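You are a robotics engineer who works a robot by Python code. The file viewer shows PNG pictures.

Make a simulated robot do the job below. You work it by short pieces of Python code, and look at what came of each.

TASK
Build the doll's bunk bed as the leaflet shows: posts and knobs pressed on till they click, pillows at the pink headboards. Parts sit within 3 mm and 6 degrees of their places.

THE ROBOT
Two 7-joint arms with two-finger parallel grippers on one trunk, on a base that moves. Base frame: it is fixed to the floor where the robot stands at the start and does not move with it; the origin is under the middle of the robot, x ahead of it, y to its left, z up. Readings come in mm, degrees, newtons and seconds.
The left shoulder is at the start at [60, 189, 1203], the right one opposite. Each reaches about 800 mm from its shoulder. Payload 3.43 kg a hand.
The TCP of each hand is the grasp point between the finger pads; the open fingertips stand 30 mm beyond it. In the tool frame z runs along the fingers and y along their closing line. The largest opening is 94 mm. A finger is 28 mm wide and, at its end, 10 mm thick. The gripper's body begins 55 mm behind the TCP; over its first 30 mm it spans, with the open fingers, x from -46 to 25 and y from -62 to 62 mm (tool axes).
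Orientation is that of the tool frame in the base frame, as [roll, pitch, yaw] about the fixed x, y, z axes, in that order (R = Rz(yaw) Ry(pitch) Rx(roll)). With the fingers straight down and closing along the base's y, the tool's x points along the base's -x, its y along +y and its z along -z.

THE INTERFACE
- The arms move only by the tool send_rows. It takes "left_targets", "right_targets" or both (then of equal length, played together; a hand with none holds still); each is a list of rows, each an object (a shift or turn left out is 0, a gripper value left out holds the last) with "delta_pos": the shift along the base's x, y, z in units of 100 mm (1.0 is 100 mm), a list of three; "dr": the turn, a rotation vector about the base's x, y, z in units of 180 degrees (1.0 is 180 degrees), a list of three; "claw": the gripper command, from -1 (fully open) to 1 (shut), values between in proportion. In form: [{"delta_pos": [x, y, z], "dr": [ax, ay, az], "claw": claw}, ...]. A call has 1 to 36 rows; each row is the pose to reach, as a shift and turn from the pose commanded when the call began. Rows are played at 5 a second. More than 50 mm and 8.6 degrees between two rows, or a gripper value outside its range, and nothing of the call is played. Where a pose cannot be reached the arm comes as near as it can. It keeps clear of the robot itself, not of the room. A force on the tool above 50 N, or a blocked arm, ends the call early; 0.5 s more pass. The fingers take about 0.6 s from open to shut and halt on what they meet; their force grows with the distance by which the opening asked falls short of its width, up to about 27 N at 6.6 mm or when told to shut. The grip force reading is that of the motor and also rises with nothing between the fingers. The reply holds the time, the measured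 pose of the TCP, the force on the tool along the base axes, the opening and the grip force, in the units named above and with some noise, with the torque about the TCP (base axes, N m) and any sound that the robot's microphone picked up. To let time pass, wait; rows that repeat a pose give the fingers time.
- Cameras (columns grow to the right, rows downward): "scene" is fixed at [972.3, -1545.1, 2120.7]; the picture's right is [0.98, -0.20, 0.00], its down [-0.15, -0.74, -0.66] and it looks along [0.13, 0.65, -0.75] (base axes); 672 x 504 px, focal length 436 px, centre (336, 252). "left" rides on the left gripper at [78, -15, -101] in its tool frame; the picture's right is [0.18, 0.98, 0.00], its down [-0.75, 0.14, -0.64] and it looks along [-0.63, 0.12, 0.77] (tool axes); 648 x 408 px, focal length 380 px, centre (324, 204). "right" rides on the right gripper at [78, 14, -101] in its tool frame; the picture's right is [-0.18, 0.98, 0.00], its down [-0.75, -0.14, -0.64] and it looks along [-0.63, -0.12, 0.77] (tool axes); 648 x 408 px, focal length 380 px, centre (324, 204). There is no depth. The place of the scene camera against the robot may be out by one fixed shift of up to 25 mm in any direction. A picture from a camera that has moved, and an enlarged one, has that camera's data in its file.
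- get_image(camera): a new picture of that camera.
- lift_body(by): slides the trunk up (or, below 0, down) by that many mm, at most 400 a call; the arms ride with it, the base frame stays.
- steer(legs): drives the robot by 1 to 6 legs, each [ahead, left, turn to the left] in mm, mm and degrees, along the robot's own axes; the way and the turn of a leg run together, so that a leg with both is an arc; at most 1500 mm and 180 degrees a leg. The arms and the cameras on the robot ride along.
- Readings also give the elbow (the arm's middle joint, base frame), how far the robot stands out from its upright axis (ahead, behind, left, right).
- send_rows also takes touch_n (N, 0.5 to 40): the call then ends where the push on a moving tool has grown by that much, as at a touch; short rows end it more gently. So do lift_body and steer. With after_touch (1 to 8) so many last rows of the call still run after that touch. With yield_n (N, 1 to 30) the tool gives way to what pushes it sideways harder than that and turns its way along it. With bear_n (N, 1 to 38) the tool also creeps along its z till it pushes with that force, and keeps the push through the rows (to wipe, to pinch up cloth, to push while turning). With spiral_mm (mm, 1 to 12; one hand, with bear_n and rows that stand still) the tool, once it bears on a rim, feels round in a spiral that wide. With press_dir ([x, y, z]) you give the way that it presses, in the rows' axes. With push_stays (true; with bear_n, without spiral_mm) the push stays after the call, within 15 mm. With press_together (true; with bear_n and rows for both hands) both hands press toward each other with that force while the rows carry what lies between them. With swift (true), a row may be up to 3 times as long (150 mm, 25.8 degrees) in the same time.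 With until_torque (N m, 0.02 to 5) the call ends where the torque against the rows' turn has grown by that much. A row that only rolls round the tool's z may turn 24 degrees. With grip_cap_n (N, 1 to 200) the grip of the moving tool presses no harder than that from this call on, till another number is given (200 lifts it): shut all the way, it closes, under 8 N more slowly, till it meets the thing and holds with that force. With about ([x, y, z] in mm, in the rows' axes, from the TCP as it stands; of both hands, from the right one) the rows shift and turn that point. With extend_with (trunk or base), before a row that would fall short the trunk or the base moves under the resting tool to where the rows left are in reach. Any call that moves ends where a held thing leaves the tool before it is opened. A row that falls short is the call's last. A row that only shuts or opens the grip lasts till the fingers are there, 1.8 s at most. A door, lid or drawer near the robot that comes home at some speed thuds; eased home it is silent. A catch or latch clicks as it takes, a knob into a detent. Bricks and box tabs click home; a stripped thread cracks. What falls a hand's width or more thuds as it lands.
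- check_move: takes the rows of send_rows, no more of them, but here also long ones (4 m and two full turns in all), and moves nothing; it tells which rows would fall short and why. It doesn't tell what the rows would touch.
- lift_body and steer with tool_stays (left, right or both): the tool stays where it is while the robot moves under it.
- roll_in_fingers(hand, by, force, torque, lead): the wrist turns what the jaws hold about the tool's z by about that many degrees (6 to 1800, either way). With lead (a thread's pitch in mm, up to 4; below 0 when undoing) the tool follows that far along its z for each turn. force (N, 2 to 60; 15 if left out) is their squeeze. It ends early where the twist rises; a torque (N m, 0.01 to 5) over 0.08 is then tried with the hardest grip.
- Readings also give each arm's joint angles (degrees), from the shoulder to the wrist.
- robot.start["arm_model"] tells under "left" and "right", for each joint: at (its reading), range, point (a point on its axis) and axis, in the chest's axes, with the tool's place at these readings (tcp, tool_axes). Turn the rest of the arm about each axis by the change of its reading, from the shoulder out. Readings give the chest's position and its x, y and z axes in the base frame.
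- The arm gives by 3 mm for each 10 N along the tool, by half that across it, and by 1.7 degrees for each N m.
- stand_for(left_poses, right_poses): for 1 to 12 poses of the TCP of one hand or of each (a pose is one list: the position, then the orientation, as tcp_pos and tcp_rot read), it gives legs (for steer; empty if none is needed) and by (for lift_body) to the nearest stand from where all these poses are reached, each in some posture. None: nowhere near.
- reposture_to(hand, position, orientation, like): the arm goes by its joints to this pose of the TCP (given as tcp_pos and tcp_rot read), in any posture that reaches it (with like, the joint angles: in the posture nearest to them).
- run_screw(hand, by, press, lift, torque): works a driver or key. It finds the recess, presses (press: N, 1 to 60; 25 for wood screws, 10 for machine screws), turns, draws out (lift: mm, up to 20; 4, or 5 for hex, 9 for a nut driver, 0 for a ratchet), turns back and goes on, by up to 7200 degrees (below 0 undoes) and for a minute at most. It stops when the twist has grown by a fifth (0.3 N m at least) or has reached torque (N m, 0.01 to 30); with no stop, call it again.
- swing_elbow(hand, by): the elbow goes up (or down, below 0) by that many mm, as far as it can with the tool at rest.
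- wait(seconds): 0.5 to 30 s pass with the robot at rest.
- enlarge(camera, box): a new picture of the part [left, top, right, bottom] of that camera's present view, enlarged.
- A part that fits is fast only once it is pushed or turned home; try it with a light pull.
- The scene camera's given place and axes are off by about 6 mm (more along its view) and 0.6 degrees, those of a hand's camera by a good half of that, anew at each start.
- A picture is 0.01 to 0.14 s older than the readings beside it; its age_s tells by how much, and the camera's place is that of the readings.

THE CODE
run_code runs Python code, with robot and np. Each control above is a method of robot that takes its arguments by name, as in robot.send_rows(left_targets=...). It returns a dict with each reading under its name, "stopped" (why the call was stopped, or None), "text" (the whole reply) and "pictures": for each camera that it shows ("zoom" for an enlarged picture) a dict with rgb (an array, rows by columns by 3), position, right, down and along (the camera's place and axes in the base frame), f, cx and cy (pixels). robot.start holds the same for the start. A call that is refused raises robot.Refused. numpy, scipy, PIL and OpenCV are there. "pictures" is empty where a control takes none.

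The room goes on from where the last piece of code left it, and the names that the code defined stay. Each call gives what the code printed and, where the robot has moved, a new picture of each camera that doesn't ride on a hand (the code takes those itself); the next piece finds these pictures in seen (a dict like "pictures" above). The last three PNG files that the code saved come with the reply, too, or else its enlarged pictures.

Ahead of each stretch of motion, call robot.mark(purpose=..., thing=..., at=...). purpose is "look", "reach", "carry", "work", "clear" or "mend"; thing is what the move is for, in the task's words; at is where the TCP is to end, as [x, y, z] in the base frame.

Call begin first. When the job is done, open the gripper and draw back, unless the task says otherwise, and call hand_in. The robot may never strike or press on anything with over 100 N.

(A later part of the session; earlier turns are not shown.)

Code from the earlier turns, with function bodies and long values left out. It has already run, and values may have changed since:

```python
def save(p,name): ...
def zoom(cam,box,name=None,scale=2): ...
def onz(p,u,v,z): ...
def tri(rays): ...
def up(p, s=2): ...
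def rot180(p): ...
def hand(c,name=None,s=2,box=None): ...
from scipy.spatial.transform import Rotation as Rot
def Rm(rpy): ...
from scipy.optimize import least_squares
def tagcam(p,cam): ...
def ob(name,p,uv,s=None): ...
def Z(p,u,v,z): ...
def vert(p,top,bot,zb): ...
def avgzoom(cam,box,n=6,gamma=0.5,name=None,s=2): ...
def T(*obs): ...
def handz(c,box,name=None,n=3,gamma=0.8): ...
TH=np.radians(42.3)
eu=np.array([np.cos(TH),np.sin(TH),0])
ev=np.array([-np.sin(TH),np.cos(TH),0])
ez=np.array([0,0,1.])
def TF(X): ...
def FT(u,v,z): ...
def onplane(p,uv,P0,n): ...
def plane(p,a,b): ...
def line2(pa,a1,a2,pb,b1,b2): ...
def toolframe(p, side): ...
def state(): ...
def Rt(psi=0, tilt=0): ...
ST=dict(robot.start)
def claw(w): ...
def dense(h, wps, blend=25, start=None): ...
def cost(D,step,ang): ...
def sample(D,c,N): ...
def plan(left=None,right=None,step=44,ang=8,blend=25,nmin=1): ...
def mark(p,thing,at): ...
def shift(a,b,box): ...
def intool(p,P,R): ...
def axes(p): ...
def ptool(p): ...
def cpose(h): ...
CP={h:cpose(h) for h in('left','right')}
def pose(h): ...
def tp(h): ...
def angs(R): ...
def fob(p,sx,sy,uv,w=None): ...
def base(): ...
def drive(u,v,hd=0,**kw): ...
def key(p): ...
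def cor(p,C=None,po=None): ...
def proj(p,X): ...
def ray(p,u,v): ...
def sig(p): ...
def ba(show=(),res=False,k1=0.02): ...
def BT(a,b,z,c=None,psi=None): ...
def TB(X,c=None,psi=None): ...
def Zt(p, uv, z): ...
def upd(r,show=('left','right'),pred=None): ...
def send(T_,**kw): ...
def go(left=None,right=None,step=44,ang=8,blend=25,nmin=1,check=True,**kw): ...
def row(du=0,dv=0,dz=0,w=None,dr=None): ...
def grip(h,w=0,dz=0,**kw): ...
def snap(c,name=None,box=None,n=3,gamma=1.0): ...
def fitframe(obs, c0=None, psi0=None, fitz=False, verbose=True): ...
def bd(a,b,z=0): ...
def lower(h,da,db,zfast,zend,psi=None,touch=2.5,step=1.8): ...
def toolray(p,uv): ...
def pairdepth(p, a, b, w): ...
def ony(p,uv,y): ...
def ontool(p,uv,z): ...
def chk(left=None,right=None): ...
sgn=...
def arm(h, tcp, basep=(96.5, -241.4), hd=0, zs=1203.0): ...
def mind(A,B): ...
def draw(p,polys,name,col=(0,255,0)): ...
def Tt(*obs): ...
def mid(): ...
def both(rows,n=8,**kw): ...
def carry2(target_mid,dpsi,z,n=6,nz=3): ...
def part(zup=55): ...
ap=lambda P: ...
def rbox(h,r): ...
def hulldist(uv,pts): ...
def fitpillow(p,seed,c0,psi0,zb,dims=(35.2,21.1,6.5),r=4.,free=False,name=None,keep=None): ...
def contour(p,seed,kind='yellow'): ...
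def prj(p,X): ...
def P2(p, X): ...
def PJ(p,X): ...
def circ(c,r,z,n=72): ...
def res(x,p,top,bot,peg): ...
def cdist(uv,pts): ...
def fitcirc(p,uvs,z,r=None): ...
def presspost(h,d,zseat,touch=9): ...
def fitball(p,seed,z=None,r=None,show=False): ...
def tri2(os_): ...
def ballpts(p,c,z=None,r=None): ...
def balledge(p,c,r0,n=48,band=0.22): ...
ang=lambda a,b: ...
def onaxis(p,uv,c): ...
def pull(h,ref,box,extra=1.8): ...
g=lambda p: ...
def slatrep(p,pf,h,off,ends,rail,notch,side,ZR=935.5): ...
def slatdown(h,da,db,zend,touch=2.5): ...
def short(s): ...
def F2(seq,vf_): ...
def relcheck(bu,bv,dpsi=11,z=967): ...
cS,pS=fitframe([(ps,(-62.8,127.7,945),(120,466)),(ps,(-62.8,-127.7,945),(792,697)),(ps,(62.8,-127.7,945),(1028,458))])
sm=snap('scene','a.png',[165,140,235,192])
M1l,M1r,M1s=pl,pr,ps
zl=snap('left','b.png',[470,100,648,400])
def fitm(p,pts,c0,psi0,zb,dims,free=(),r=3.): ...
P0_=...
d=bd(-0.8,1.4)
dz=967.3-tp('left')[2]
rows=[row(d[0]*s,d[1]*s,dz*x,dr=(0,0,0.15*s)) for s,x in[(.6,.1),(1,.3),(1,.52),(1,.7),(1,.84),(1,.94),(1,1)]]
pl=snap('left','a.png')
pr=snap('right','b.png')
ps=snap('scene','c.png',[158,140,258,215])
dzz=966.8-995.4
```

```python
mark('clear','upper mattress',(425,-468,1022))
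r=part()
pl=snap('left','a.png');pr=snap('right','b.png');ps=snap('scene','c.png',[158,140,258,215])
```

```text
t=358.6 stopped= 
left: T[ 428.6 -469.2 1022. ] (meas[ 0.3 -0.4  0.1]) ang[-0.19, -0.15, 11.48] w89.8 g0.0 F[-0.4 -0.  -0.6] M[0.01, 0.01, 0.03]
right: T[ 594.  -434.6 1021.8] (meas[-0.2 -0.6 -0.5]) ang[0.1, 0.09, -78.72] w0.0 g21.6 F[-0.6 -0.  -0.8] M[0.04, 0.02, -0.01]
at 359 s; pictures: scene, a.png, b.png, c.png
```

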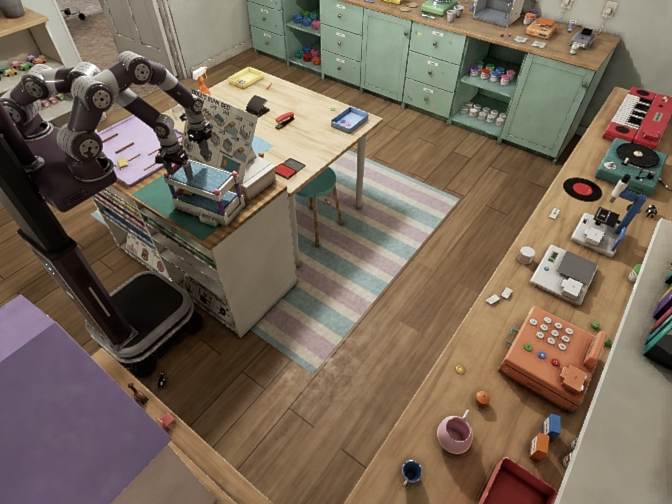

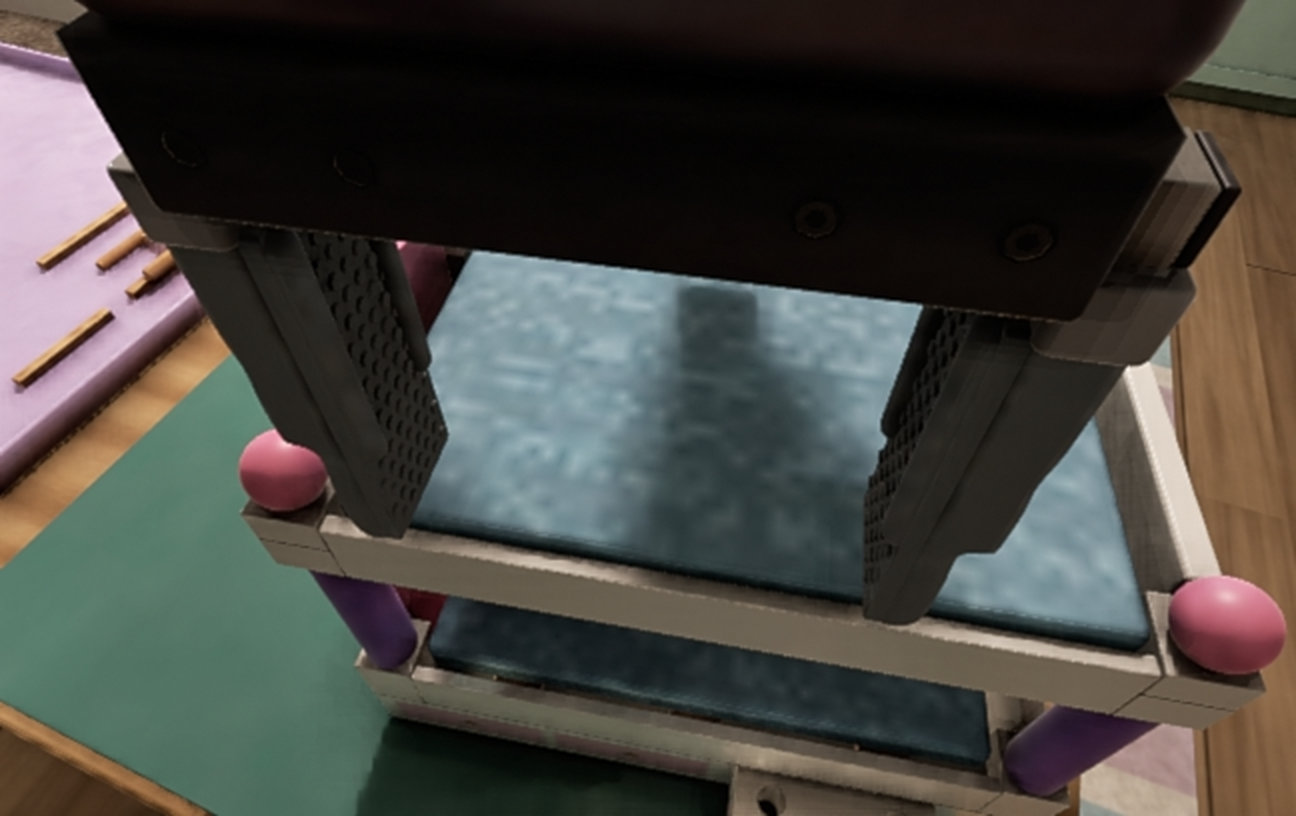

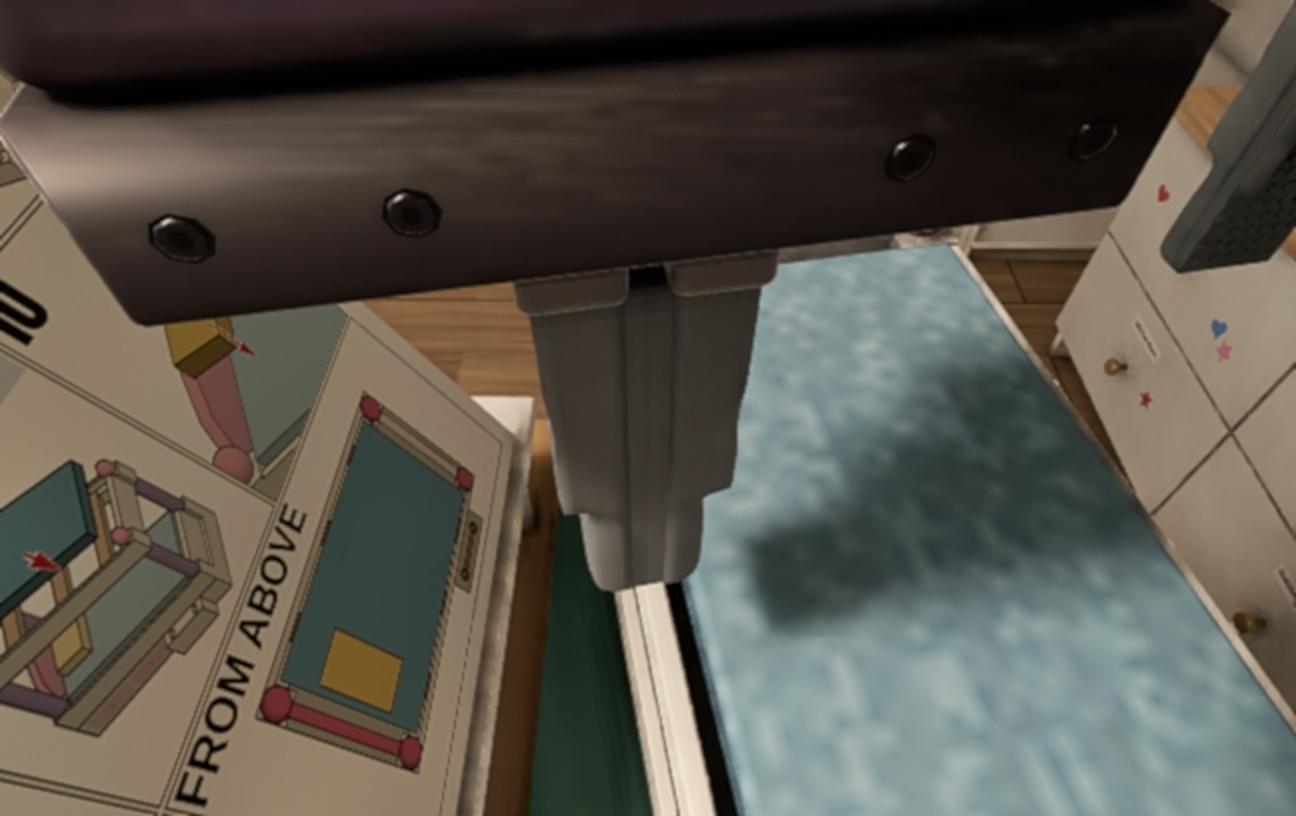

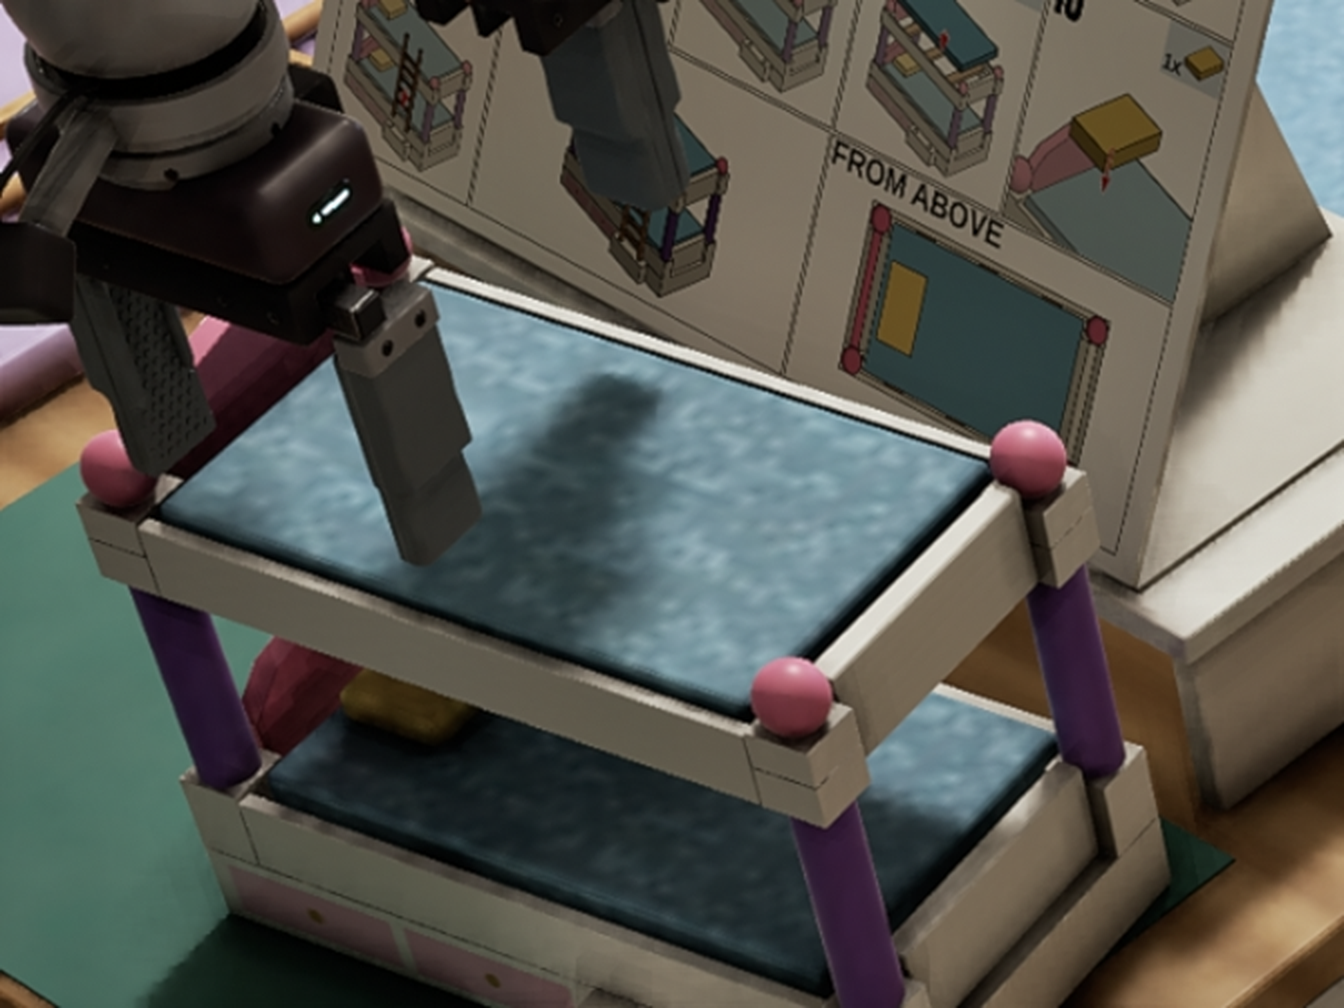

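```python
M3l,M3r,M3s=pl,pr,ps
cL,pL=fitframe([(pl,(-62.8,127.7,946.5),(283,470)),(pl,(-62.8,-127.7,946.5),(1226,624))])
print('head',[TB(Zt(pl,uv,937.5),cL,pL) for uv in [(471,254),(430,333)]],'foot',[TB(Zt(pl,uv,937.5),cL,pL) for uv in [(1097,425),(1146,615)]])
print('rail',[TB(Zt(pr,uv,935.5)) for uv in[(665,585),(714,812)]],[TB(Zt(pr,uv,936)) for uv in[(683,585),(740,812),(950,247),(1294,738)]])
a=snap('scene','a.png',[178,138,220,166],gamma=.7)
TS=snap('scene','b.png',[95,125,185,183])
a2=snap('scene','c.png',[180,85,262,160],gamma=.8)
```

```text
frame [ 518.8 -469. ] 11.49 dz -0.47 res [[-1.5, -0.6], [1.1, -0.2]]
head [array([ 51.5, 111.3, 937.5]), array([  6.6, 111. , 937.5])] foot [array([   6.7, -113.2,  937.5]), array([ -59.1, -113.3,  937.5])]
rail [array([ 69.7,   6.2, 935.5]), array([ 69.9,  62.2, 935.5])] [array([ 65. ,   7.3, 936. ]), array([ 64.3,  63.4, 936. ]), array([ -67.6, -113.5,  936. ]), array([-67.7,  72.2, 936. ])]
at 359 s; pictures: a.png, b.png, c.png
```

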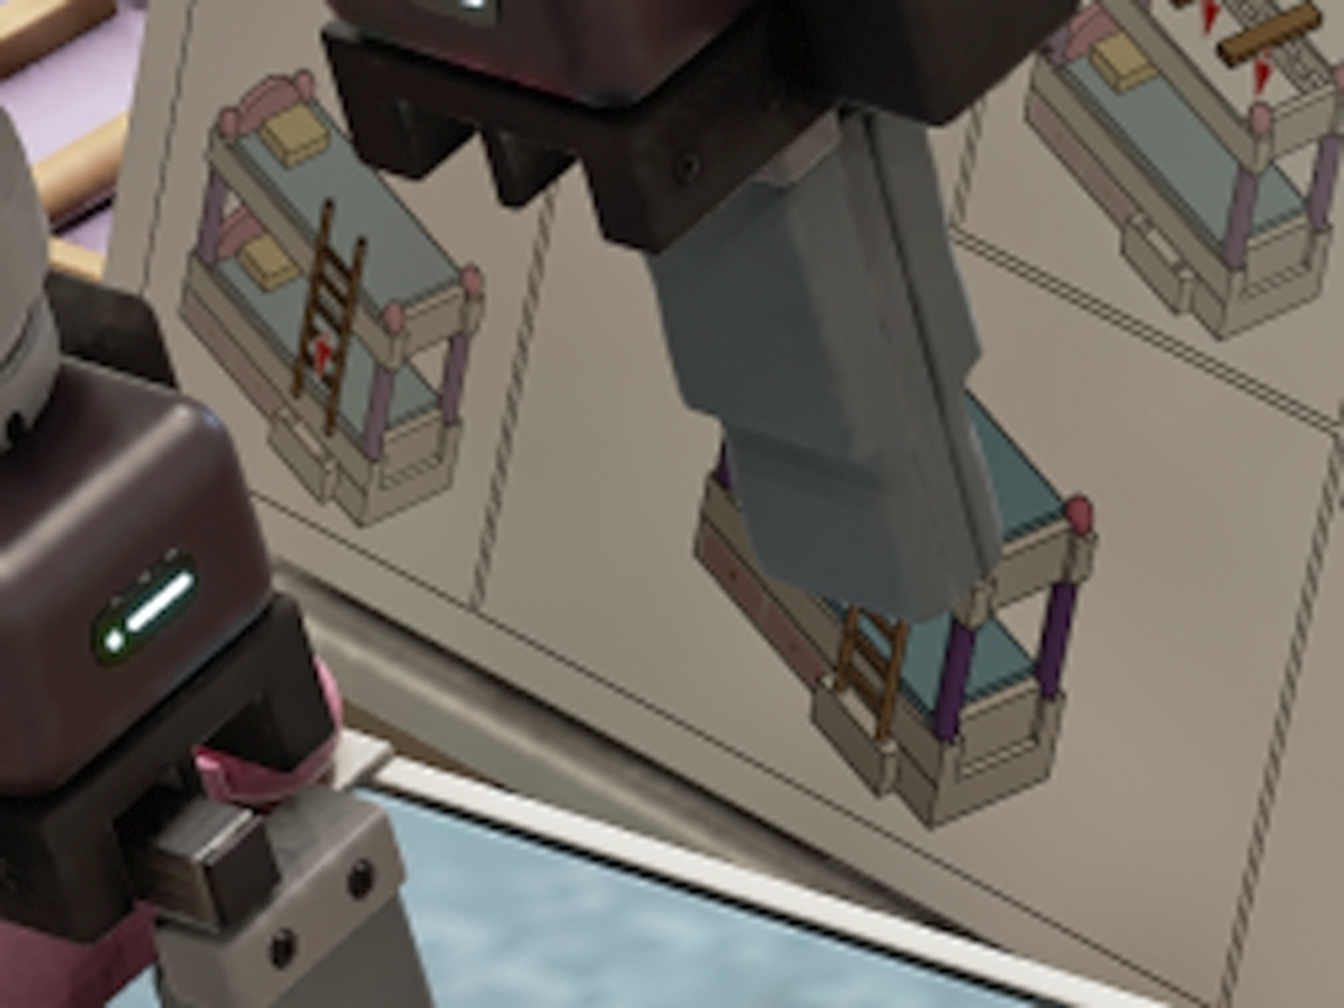

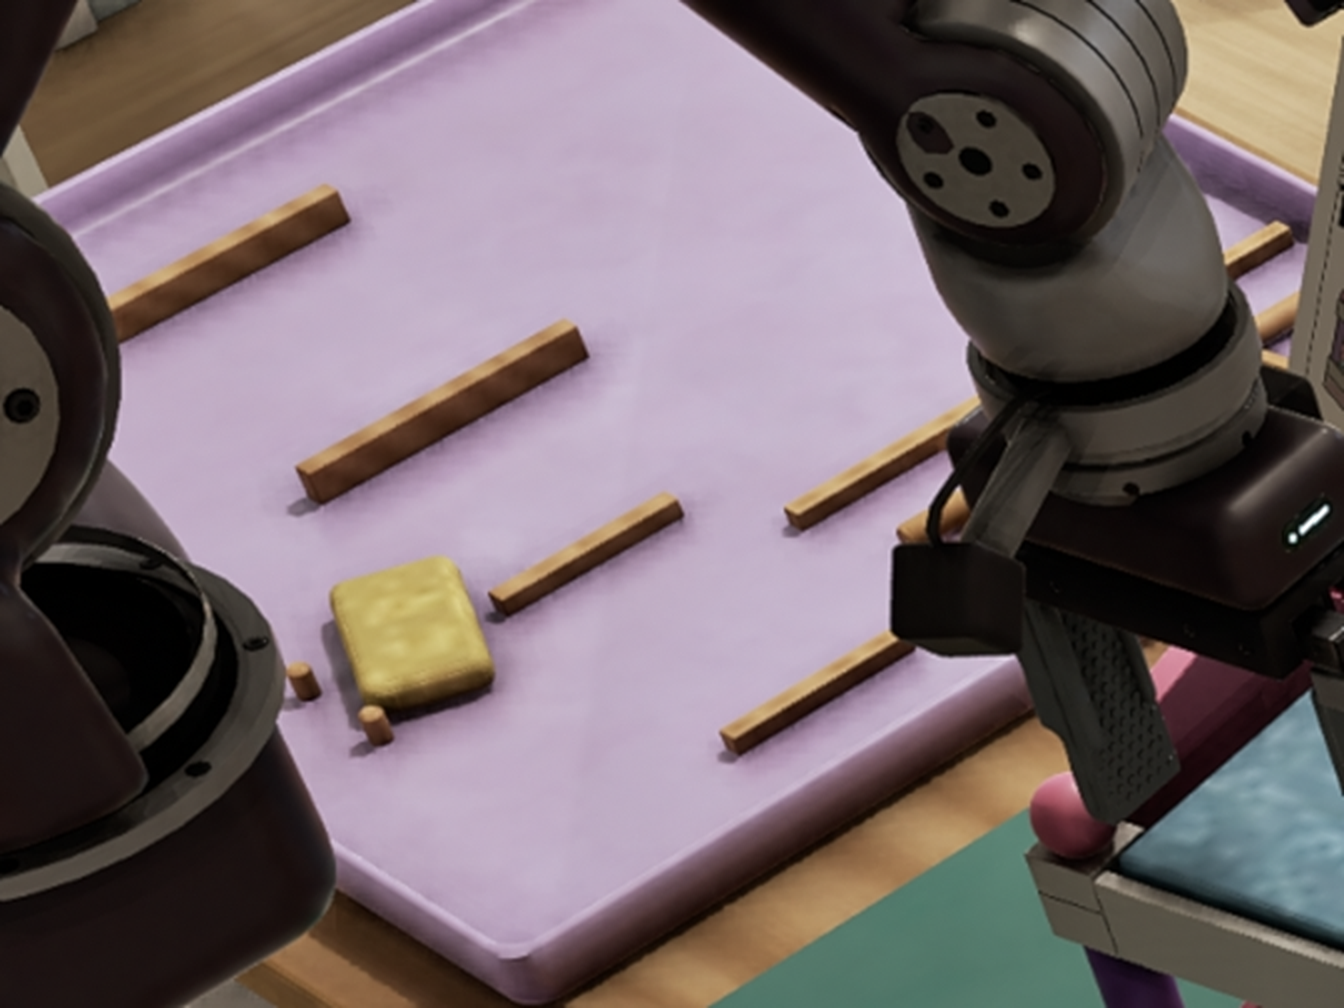

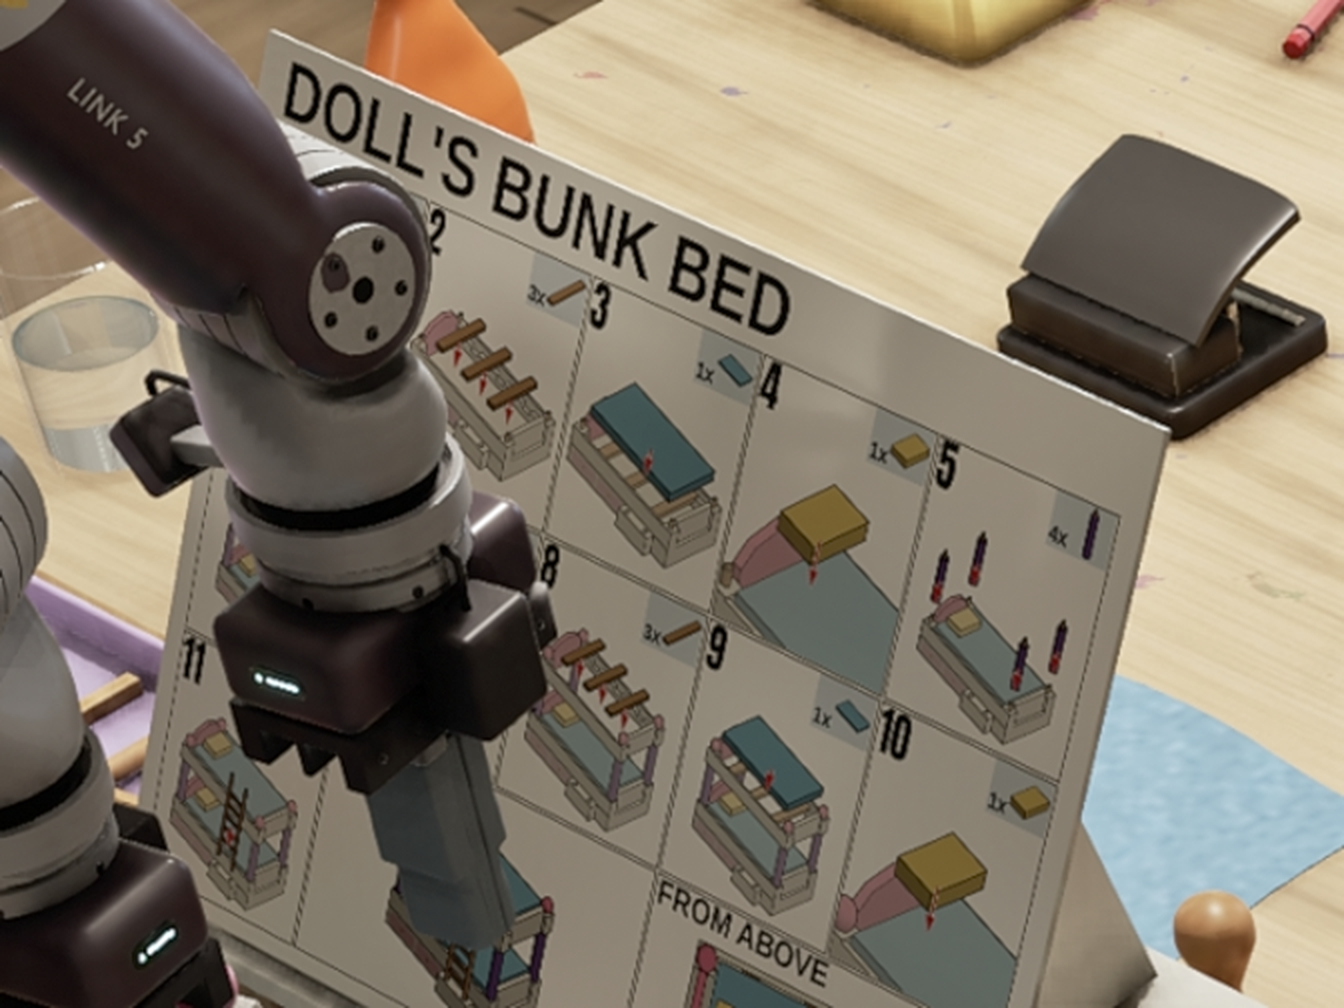

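```python
for tilt in(-90,-75,-60):
  for sg in (1,-1):
    Ri=Rt(191.25,tilt);zt_=TF(Ri[:,2])
    for zg in (865,):
        G_=BT(-86.2,-59.5,zg)-26*zt_
        path=[(tp('right')+[-60,-150,30],Rt(-120,0)),((470,-600,1060),Rt(-168.75,-20)),(G_+[-10,0,90],Ri),(G_,Ri)] if sg==1 else [(tp('right')+[-60,-150,30],Rt(0,0)),((470,-600,1060),Rt(100,0)),((470,-600,1060),Rt(191.25,-20)),(G_+[-10,0,90],Ri),(G_,Ri)]
        try: print(tilt,sg,G_,chk(right=path)[:600])
        except Exception as e: print(tilt,sg,e)
```

```text
-90 1 [ 421.9 -549.2  865. ] right hand would fall short: row 3, 4 (row 3: joint 3, 6 at its end (1 is at the shoulder); short by 62.0 mm and 36.0 degrees; another posture of the arm reaches the last pose; with extend_with the robot looks for a place from which the rows are in reach)
-90 -1 [ 421.9 -549.2  865. ] right hand would fall short: row 4, 5 (row 4: joint 3, 6 at its end (1 is at the shoulder); short by 61.0 mm and 36.0 degrees; another posture of the arm reaches the last pose; with extend_with the robot looks for a place from which the rows are in reach)
-75 1 [ 422.7 -549.1  871.7] right hand would fall short: row 3, 4 (row 3: joint 3, 6 at its end (1 is at the shoulder); short by 43.0 mm and 20.0 degrees; another posture of the arm reaches the last pose; with extend_with the robot looks for a place from which the rows are in reach)
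-75 -1 [ 422.7 -549.1  871.7] right hand would fall short: row 4, 5 (row 4: joint 3, 6 at its end (1 is at the shoulder); short by 42.0 mm and 20.0 degrees; another posture of the arm reaches the last pose; with extend_with the robot looks for a place from which the rows are in reach)
-60 1 [ 425.3 -548.6  878. ] right hand would fall short: row 3, 4 (row 3: joint 3, 6 at its end (1 is at the shoulder); short by 16.0 mm and 6.0 degrees; another posture of the arm reaches the last pose; with extend_with the robot looks for a place from which the rows are in reach)
-60 -1 [ 425.3 -548.6  878. ] right hand would fall short: row 4, 5 (row 4: joint 3, 6 at its end (1 is at the shoulder); short by 15.0 mm and 6.0 degrees; another posture of the arm reaches the last pose; with extend_with the robot looks for a place from which the rows are in reach)
at 359 s; pictures: scene
```

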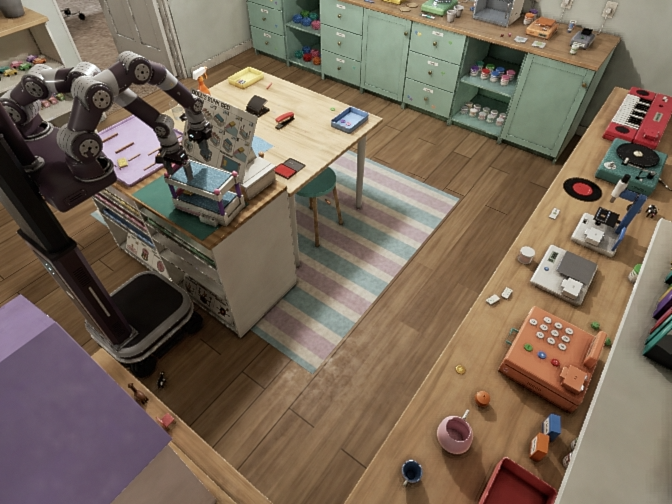

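```python
AM=robot.start['arm_model']
def fk(h,q,pts=False):
    m=AM[h];R=np.eye(3);t=np.zeros(3);out=[]
    for qi,q0,p,a in zip(q,m['at'],m['point'],m['axis']):
        p=np.array(p);out.append(R@p+t)
        Ri=Rot.from_rotvec(np.array(a)/np.linalg.norm(a)*np.radians(qi-q0)).as_matrix()
        t=R@(p-Ri@p)+t;R=R@Ri
    P=R@np.array(m['tcp'])+t;A=R@np.array(m['tool_axes']).T
    return (P,A,np.array(out+[P])) if pts else (P,A)
P_,A_=fk('right',ST['right_joint angles']);Ca=np.array(ST['chest axes']).T
print(TF(np.array(ST['chest position'])+Ca@P_),tp('right'),np.degrees(Rot.from_matrix(Ca@A_@CP['right'][1].T).magnitude()))
RTB=Rot.from_euler('z',TH).as_matrix()
def ik(h,X,R,bp,q0,hd=0,zc=1289.1):
    Rb=Rot.from_euler('z',hd,degrees=True).as_matrix();Xc=Rb.T@(np.array(X)-[bp[0],bp[1],zc]);Rc=Rb.T@RTB.T@R
    lo,hi=np.array(AM[h]['range']).T
    def f(q):
        P,A=fk(h,q);return np.r_[P-Xc,Rot.from_matrix(A@Rc.T).as_rotvec()*200,(q[2]-.33*q[3])*.02,(q-q0)*.002]
    s=least_squares(f,np.clip(q0,lo+.1,hi-.1),bounds=(lo,hi))
    pts=fk(h,s.x,True)[2]@Rb.T+[bp[0],bp[1],zc]
    return s.x,round(float(np.linalg.norm(s.fun[:6])),2),pts
Ri=Rt(191.25,-90)
for bp in[(95,-237),(40,-237),(-30,-237),(-100,-237)]:
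  for zg in(830,900):
    G_=BT(-86.2-26,-59.5,zg)
    for q0 in([60,80,30,100,-70,-80,140],[60,80,30,100,-70,-80,-140]):
        q,e,pts=ik('right',G_,Ri,bp,np.array(q0,float))
        if e<1: print(bp,zg,np.round(q),e,'elbow',np.round(pts[3]),'wrist',np.round(pts[5]))
```

```text
[ 593.2 -435.9 1022.7] [ 594.  -434.6 1021.8] 0.09586654356795499
(95, -237) 830 [ 68. 112.  22.  67. -80. -94. 160.] 0.0 elbow [ 244. -647. 1096.] wrist [ 221. -589.  830.]
(95, -237) 900 [ 68.  96.  28.  84. -80. -95. 153.] 0.0 elbow [ 257. -678. 1156.] wrist [ 221. -589.  900.]
(40, -237) 830 [ 53. 111.  21.  64. -65. -97. 166.] 0.0 elbow [ 244. -621. 1100.] wrist [ 221. -589.  830.]
(40, -237) 900 [  53.   95.   27.   81.  -66. -100.  159.] 0.0 elbow [ 264. -648. 1163.] wrist [ 221. -589.  900.]
(-30, -237) 830 [  40.  104.   59.    7.  -52.  -84. -172.] 0.03 elbow [ 158. -536. 1090.] wrist [ 221. -589.  830.]
(-30, -237) 900 [ 40.  94.  25.  75. -52. -98. 169.] 0.0 elbow [ 243. -609. 1171.] wrist [ 221. -589.  900.]
(-30, -237) 900 [  40.   78.   85.    7.  -52.  -84. -172.] 0.04 elbow [ 158. -536. 1160.] wrist [ 221. -589.  900.]
(-100, -237) 830 [  32.  110.   32.   26.  -44.  -81. -172.] 0.02 elbow [ 145. -543. 1088.] wrist [ 221. -589.  830.]
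(-100, -237) 900 [  32.   83.   62.   23.  -44.  -81. -172.] 0.03 elbow [ 145. -543. 1158.] wrist [ 221. -589.  900.]
at 359 s; pictures: none, as the robot has not moved
```

```python
xp=fitpillow(TS,(410,630),(473.7,113),65.2,764.5,name='a.png')
for zc in(1289,1240):
  for bv in(110,150):
    q,e,pts=ik('right',(708,4.5,796),Rt(0,15),(102,bv),np.array([0,70,20,55,0,30,0.]),zc=zc);print('pick',zc,bv,np.round(q),e)
  Ri=Rt(191.25,-75);G_=BT(-86.2,-59.5,847)-26*TF(Ri[:,2])
  for dz in(0,60):
    q,e,pts=ik('right',G_+[0,0,dz],Ri,(95,-237),np.array([68,112,22,67,-80,-94,160.]),zc=zc);print('ins',zc,np.round(q),e,np.round(pts[3]),np.round(pts[5]))
  for z in(973,1020):
    q,e,pts=ik('left',BT(0,84.7,z),Rt(-78.75),(95,-237),np.array([-45,54,17,63,0,44,-35.]),zc=zc);print('pillow',zc,z,np.round(q),e)
off=np.array([91.4-102,-237.2-140,0])
print(chk(left=[(np.array([474,113,860])+off,Rt(-24.8)),(np.array([474,113,799])+off,Rt(-24.8))],right=[(np.array([700,4.5,860])+off,Rt(0,15)),(np.array([708,4.5,796])+off,Rt(0,15))]))
print(sgn if 'sgn' in globals() else None, ST['stands out'])
```

```text
pillow [472.89, 113.93, 64.79] median res 0.91
pick 1289 110 [-10. 102.   9.  27.  -5.  28.  14.] 0.0
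pick 1289 150 [-5. 99. 10. 31. -3. 25.  8.] 0.0
ins 1289 [ 65.  94.  28.  85. -71. -83. 153.] 0.0 [ 269. -675. 1162.] [ 229. -588.  907.]
ins 1289 [ 65.  82.  32.  97. -71. -84. 149.] 0.0 [ 275. -689. 1216.] [ 229. -588.  967.]
pillow 1289 973 [-44.  57.  21.  65.   0.  37. -35.] 0.0
pillow 1289 1020 [-44.  50.  22.  67.   0.  41. -35.] 0.0
pick 1240 110 [-10.  87.  14.  42.  -7.  23.  15.] 0.0
pick 1240 150 [-5. 85. 15. 44. -4. 21.  9.] 0.0
ins 1240 [ 65.  84.  31.  95. -71. -84. 150.] 0.0 [ 274. -687. 1157.] [ 229. -588.  907.]
ins 1240 [ 65.  71.  35. 106. -71. -84. 148.] 0.0 [ 277. -693. 1214.] [ 229. -588.  967.]
pillow 1240 973 [-44.  50.  22.  67.   0.  41. -35.] 0.0
pillow 1240 1020 [-44.  43.  23.  69.   0.  46. -35.] 0.0
every row is in reach
-90 [554.0, 248.0, 279.0, 299.0]
at 359 s; pictures: scene, a.png
```

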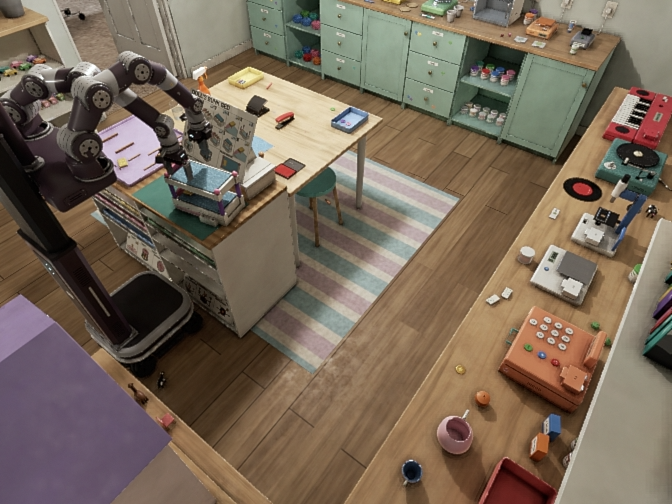

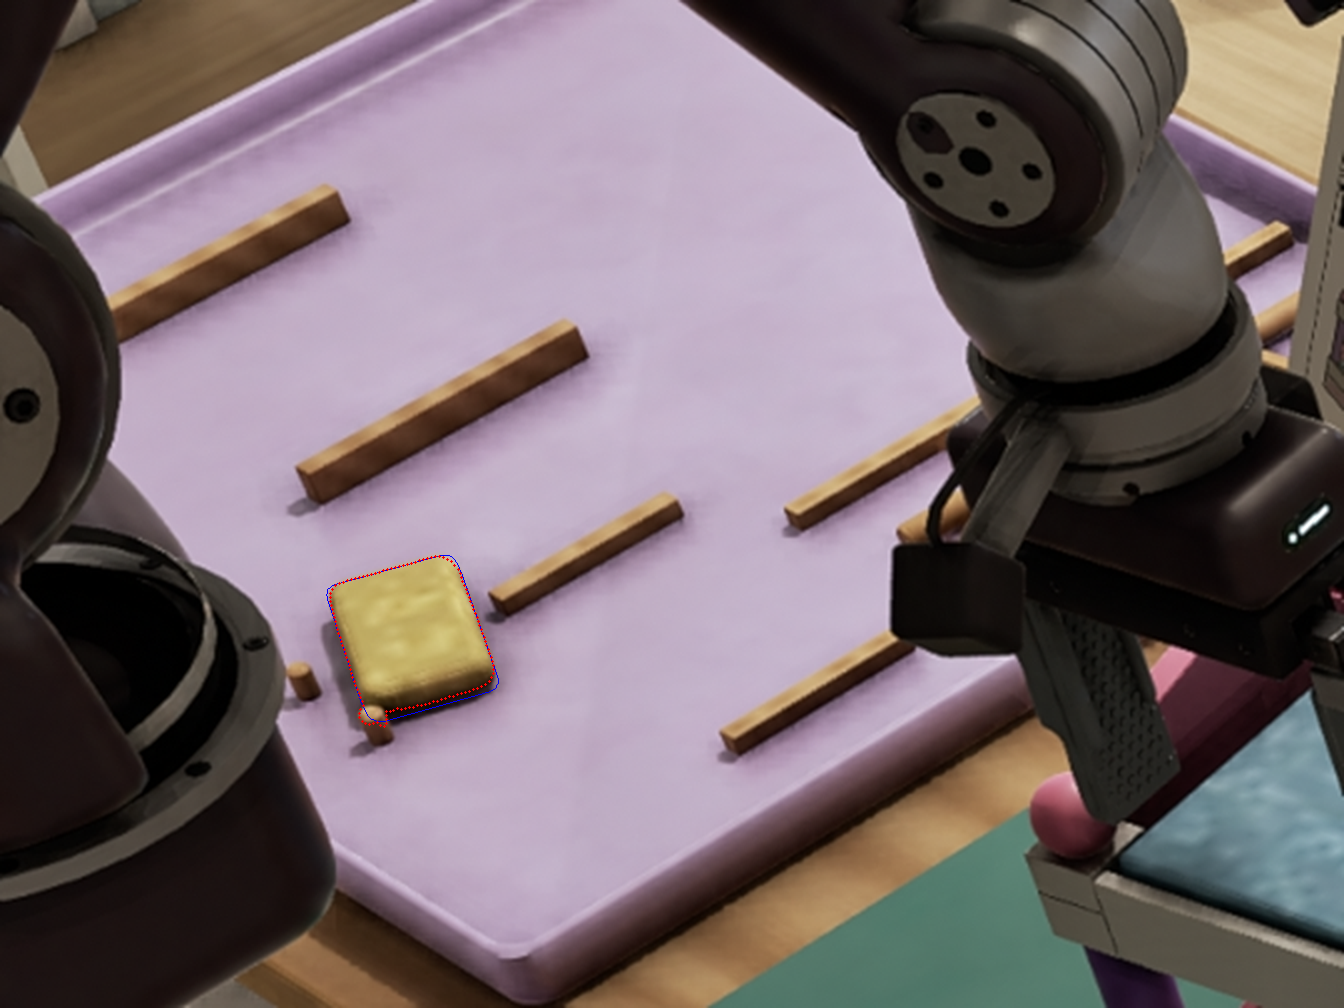

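```python
mark('reach','upper pillow and ladder',(473,113,850))
r=drive(100,140,0)
wd=np.array([np.cos(np.radians(-25)),np.sin(np.radians(-25)),0])
PL0=np.array([473.3,113.4,0])+2*wd
r=go(left=[(PL0+[-6,-12,915],Rt(-22),86),(PL0+[0,0,850],Rt(-25),84)],right=[((680,4.5,915),Rt(-5,14),74),((708,4.5,852),Rt(0,15),76)])
pl=snap('left','a.png');pr=snap('right','b.png');ps=snap('scene','c.png',[115,120,195,180])
print(ST['right_joint angles'],ST['chest position'])
```

```text
t=361.4 stopped= 
left: T[ 435.1  -94.8 1023. ] (meas[0. 0. 0.]) ang[-0.26, -0.12, 11.26] w89.8 g0.2 F[-0.5  0.5  0.1] M[-0.01, 0.01, 0.0]
right: T[ 600.5  -60.2 1021.6] (meas[0. 0. 0.]) ang[0.04, 0.03, -78.86] w0.0 g21.1 F[-0.3  0.4  0.1] M[0.01, -0.02, 0.0]
base (array([ 98.5, 139.6]), np.float64(0.3089961439336351)) [-21.4, 168.0, 42.9]
t=365.5 stopped= 
left: T[476.7 112.3 848.9] (meas[ 0.2 -0.  -0.1]) ang[-0.11, 0.06, -24.98] w83.9 g0.1 F[-0.9  0.5 -0.1] M[-0.01, -0.0, -0.02]
right: T[708.3   5.2 851.3] (meas[ 0.   0.1 -0.1]) ang[0.16, -14.98, 0.02] w76.0 g0.2 F[-0.6  0.4 -0.7] M[0.02, -0.04, -0.01]
[-5.8, 82.8, 17.2, 43.0, -3.9, 22.0, 9.5] [-19.6, 170.4, 1289.7]
at 365 s; pictures: scene, a.png, b.png, c.png
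```

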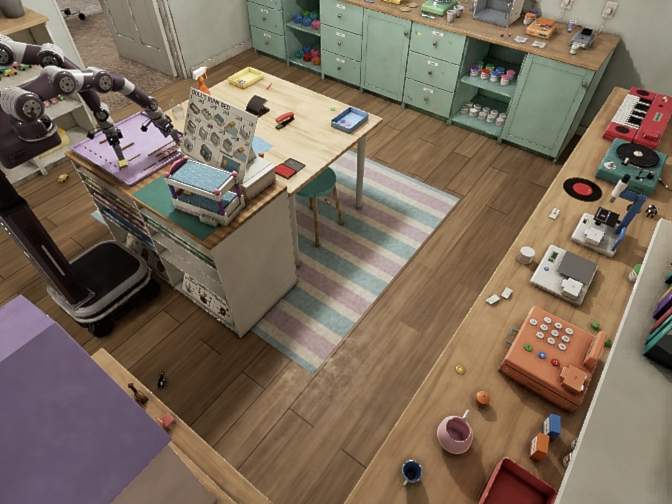

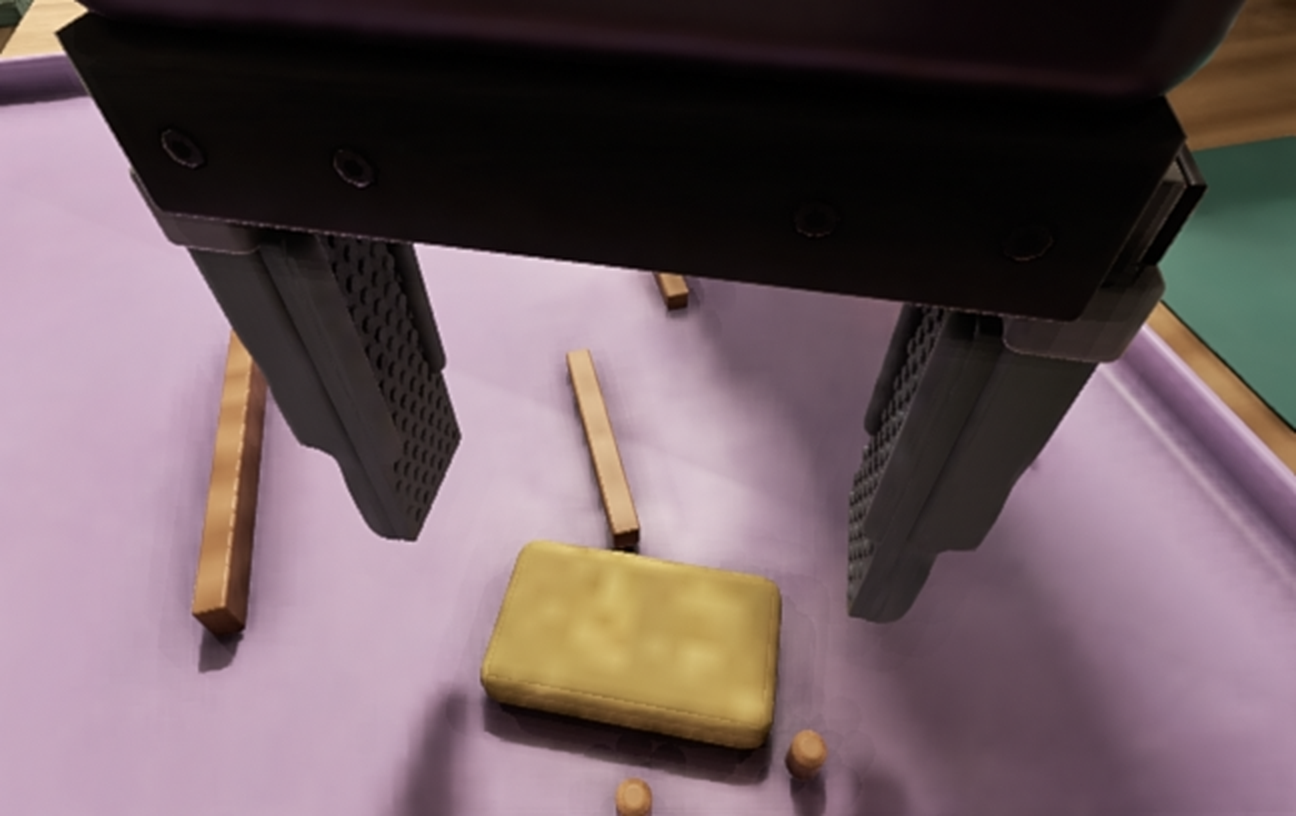

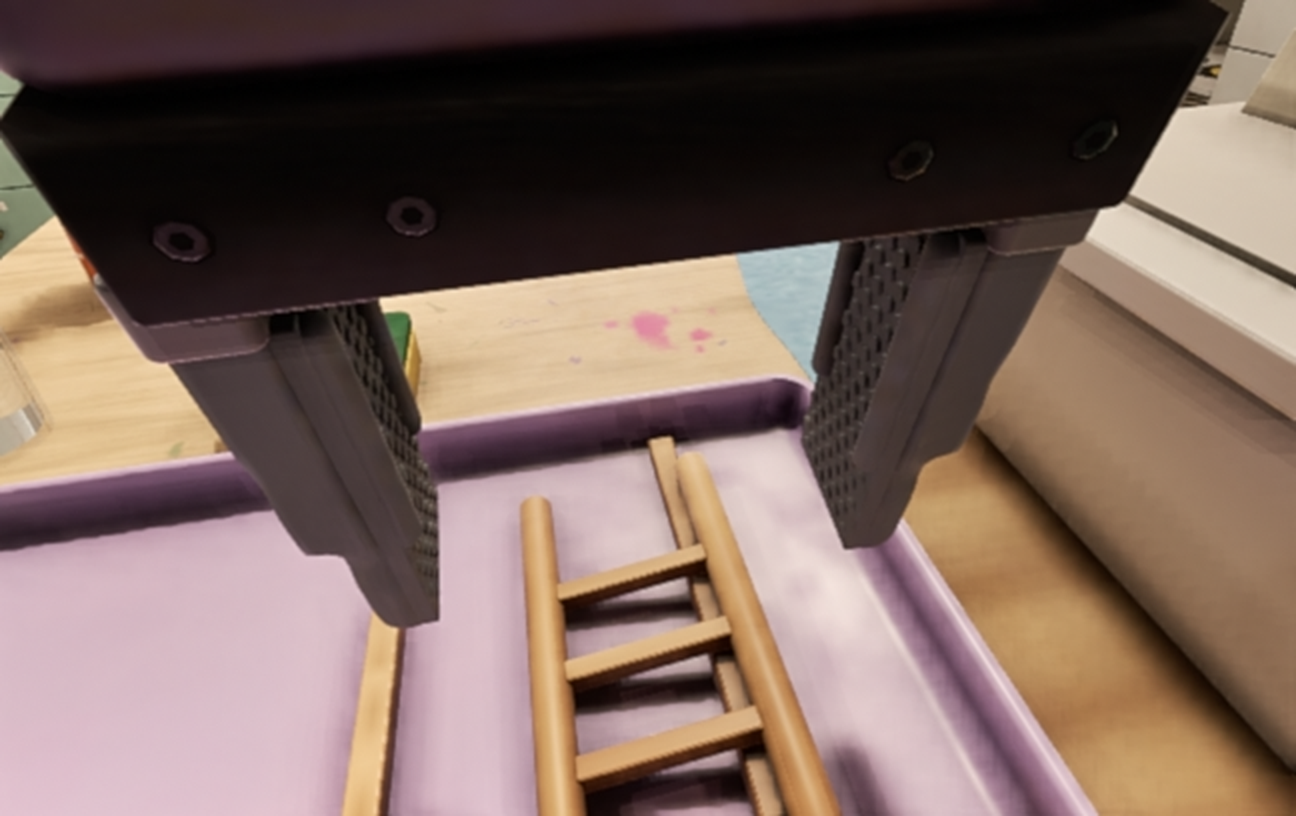

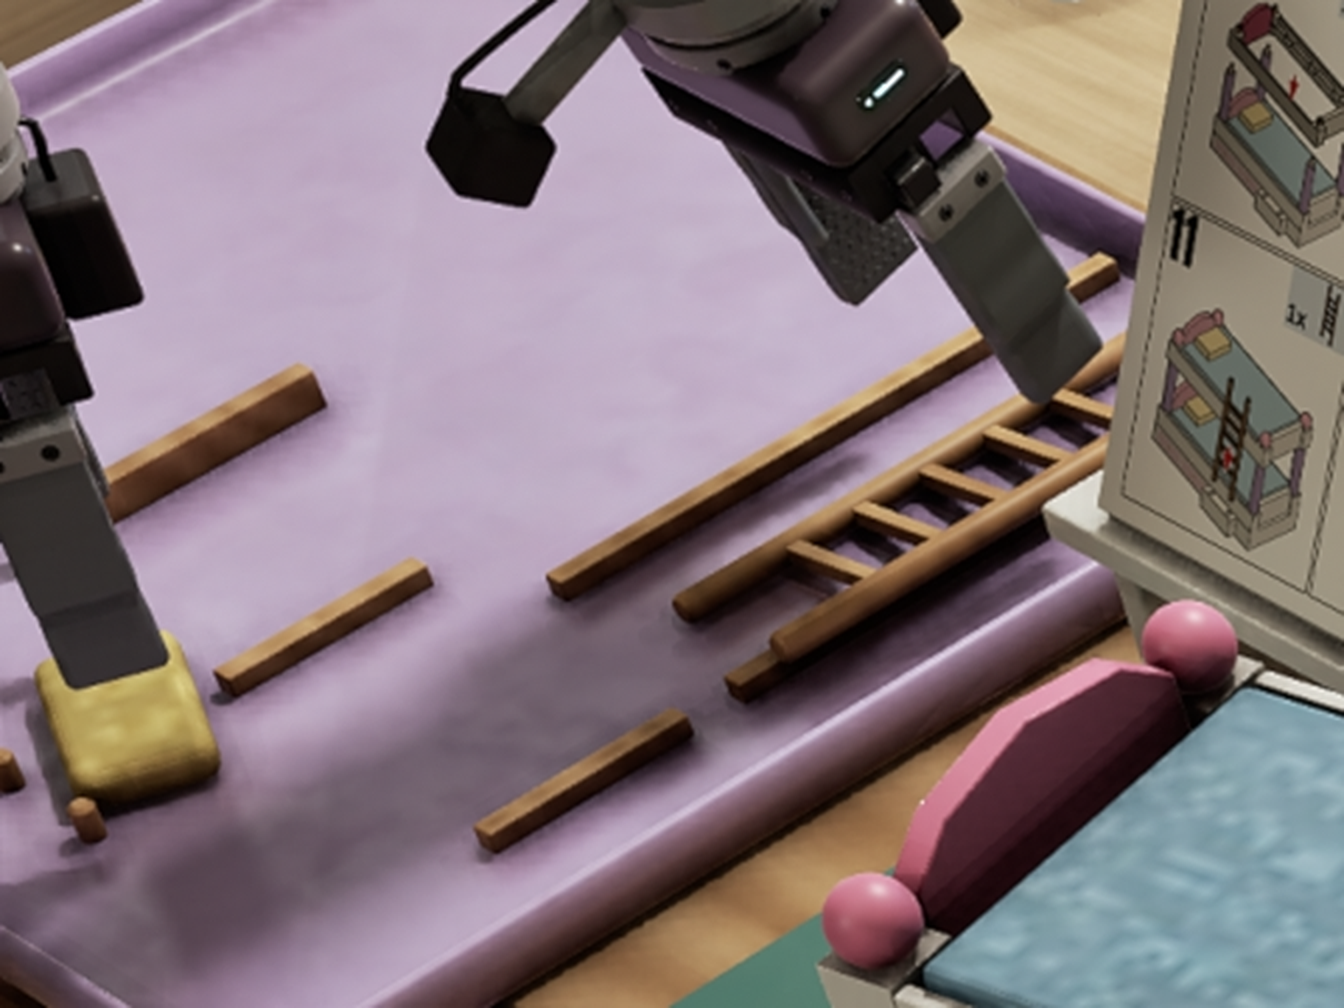

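```python
N0l,N0r,N0s=pl,pr,ps
xp=fitpillow(pl,(630,630),(473.7,113),65.2,766.3,name='c.png')
print('pins',Zt(pl,(806,745),778),Zt(pl,(633,796),778))
N0z=snap('right','a.png',[235,210,475,408],gamma=.9)
N0y=snap('scene','b.png',[148,140,188,170],gamma=.8)
```

```text
pillow [471.55, 113.34, 64.93] median res 2.65
pins [436.3  84.7 778. ] [435.8 123.7 778. ]
at 365 s; pictures: c.png, a.png, b.png
```

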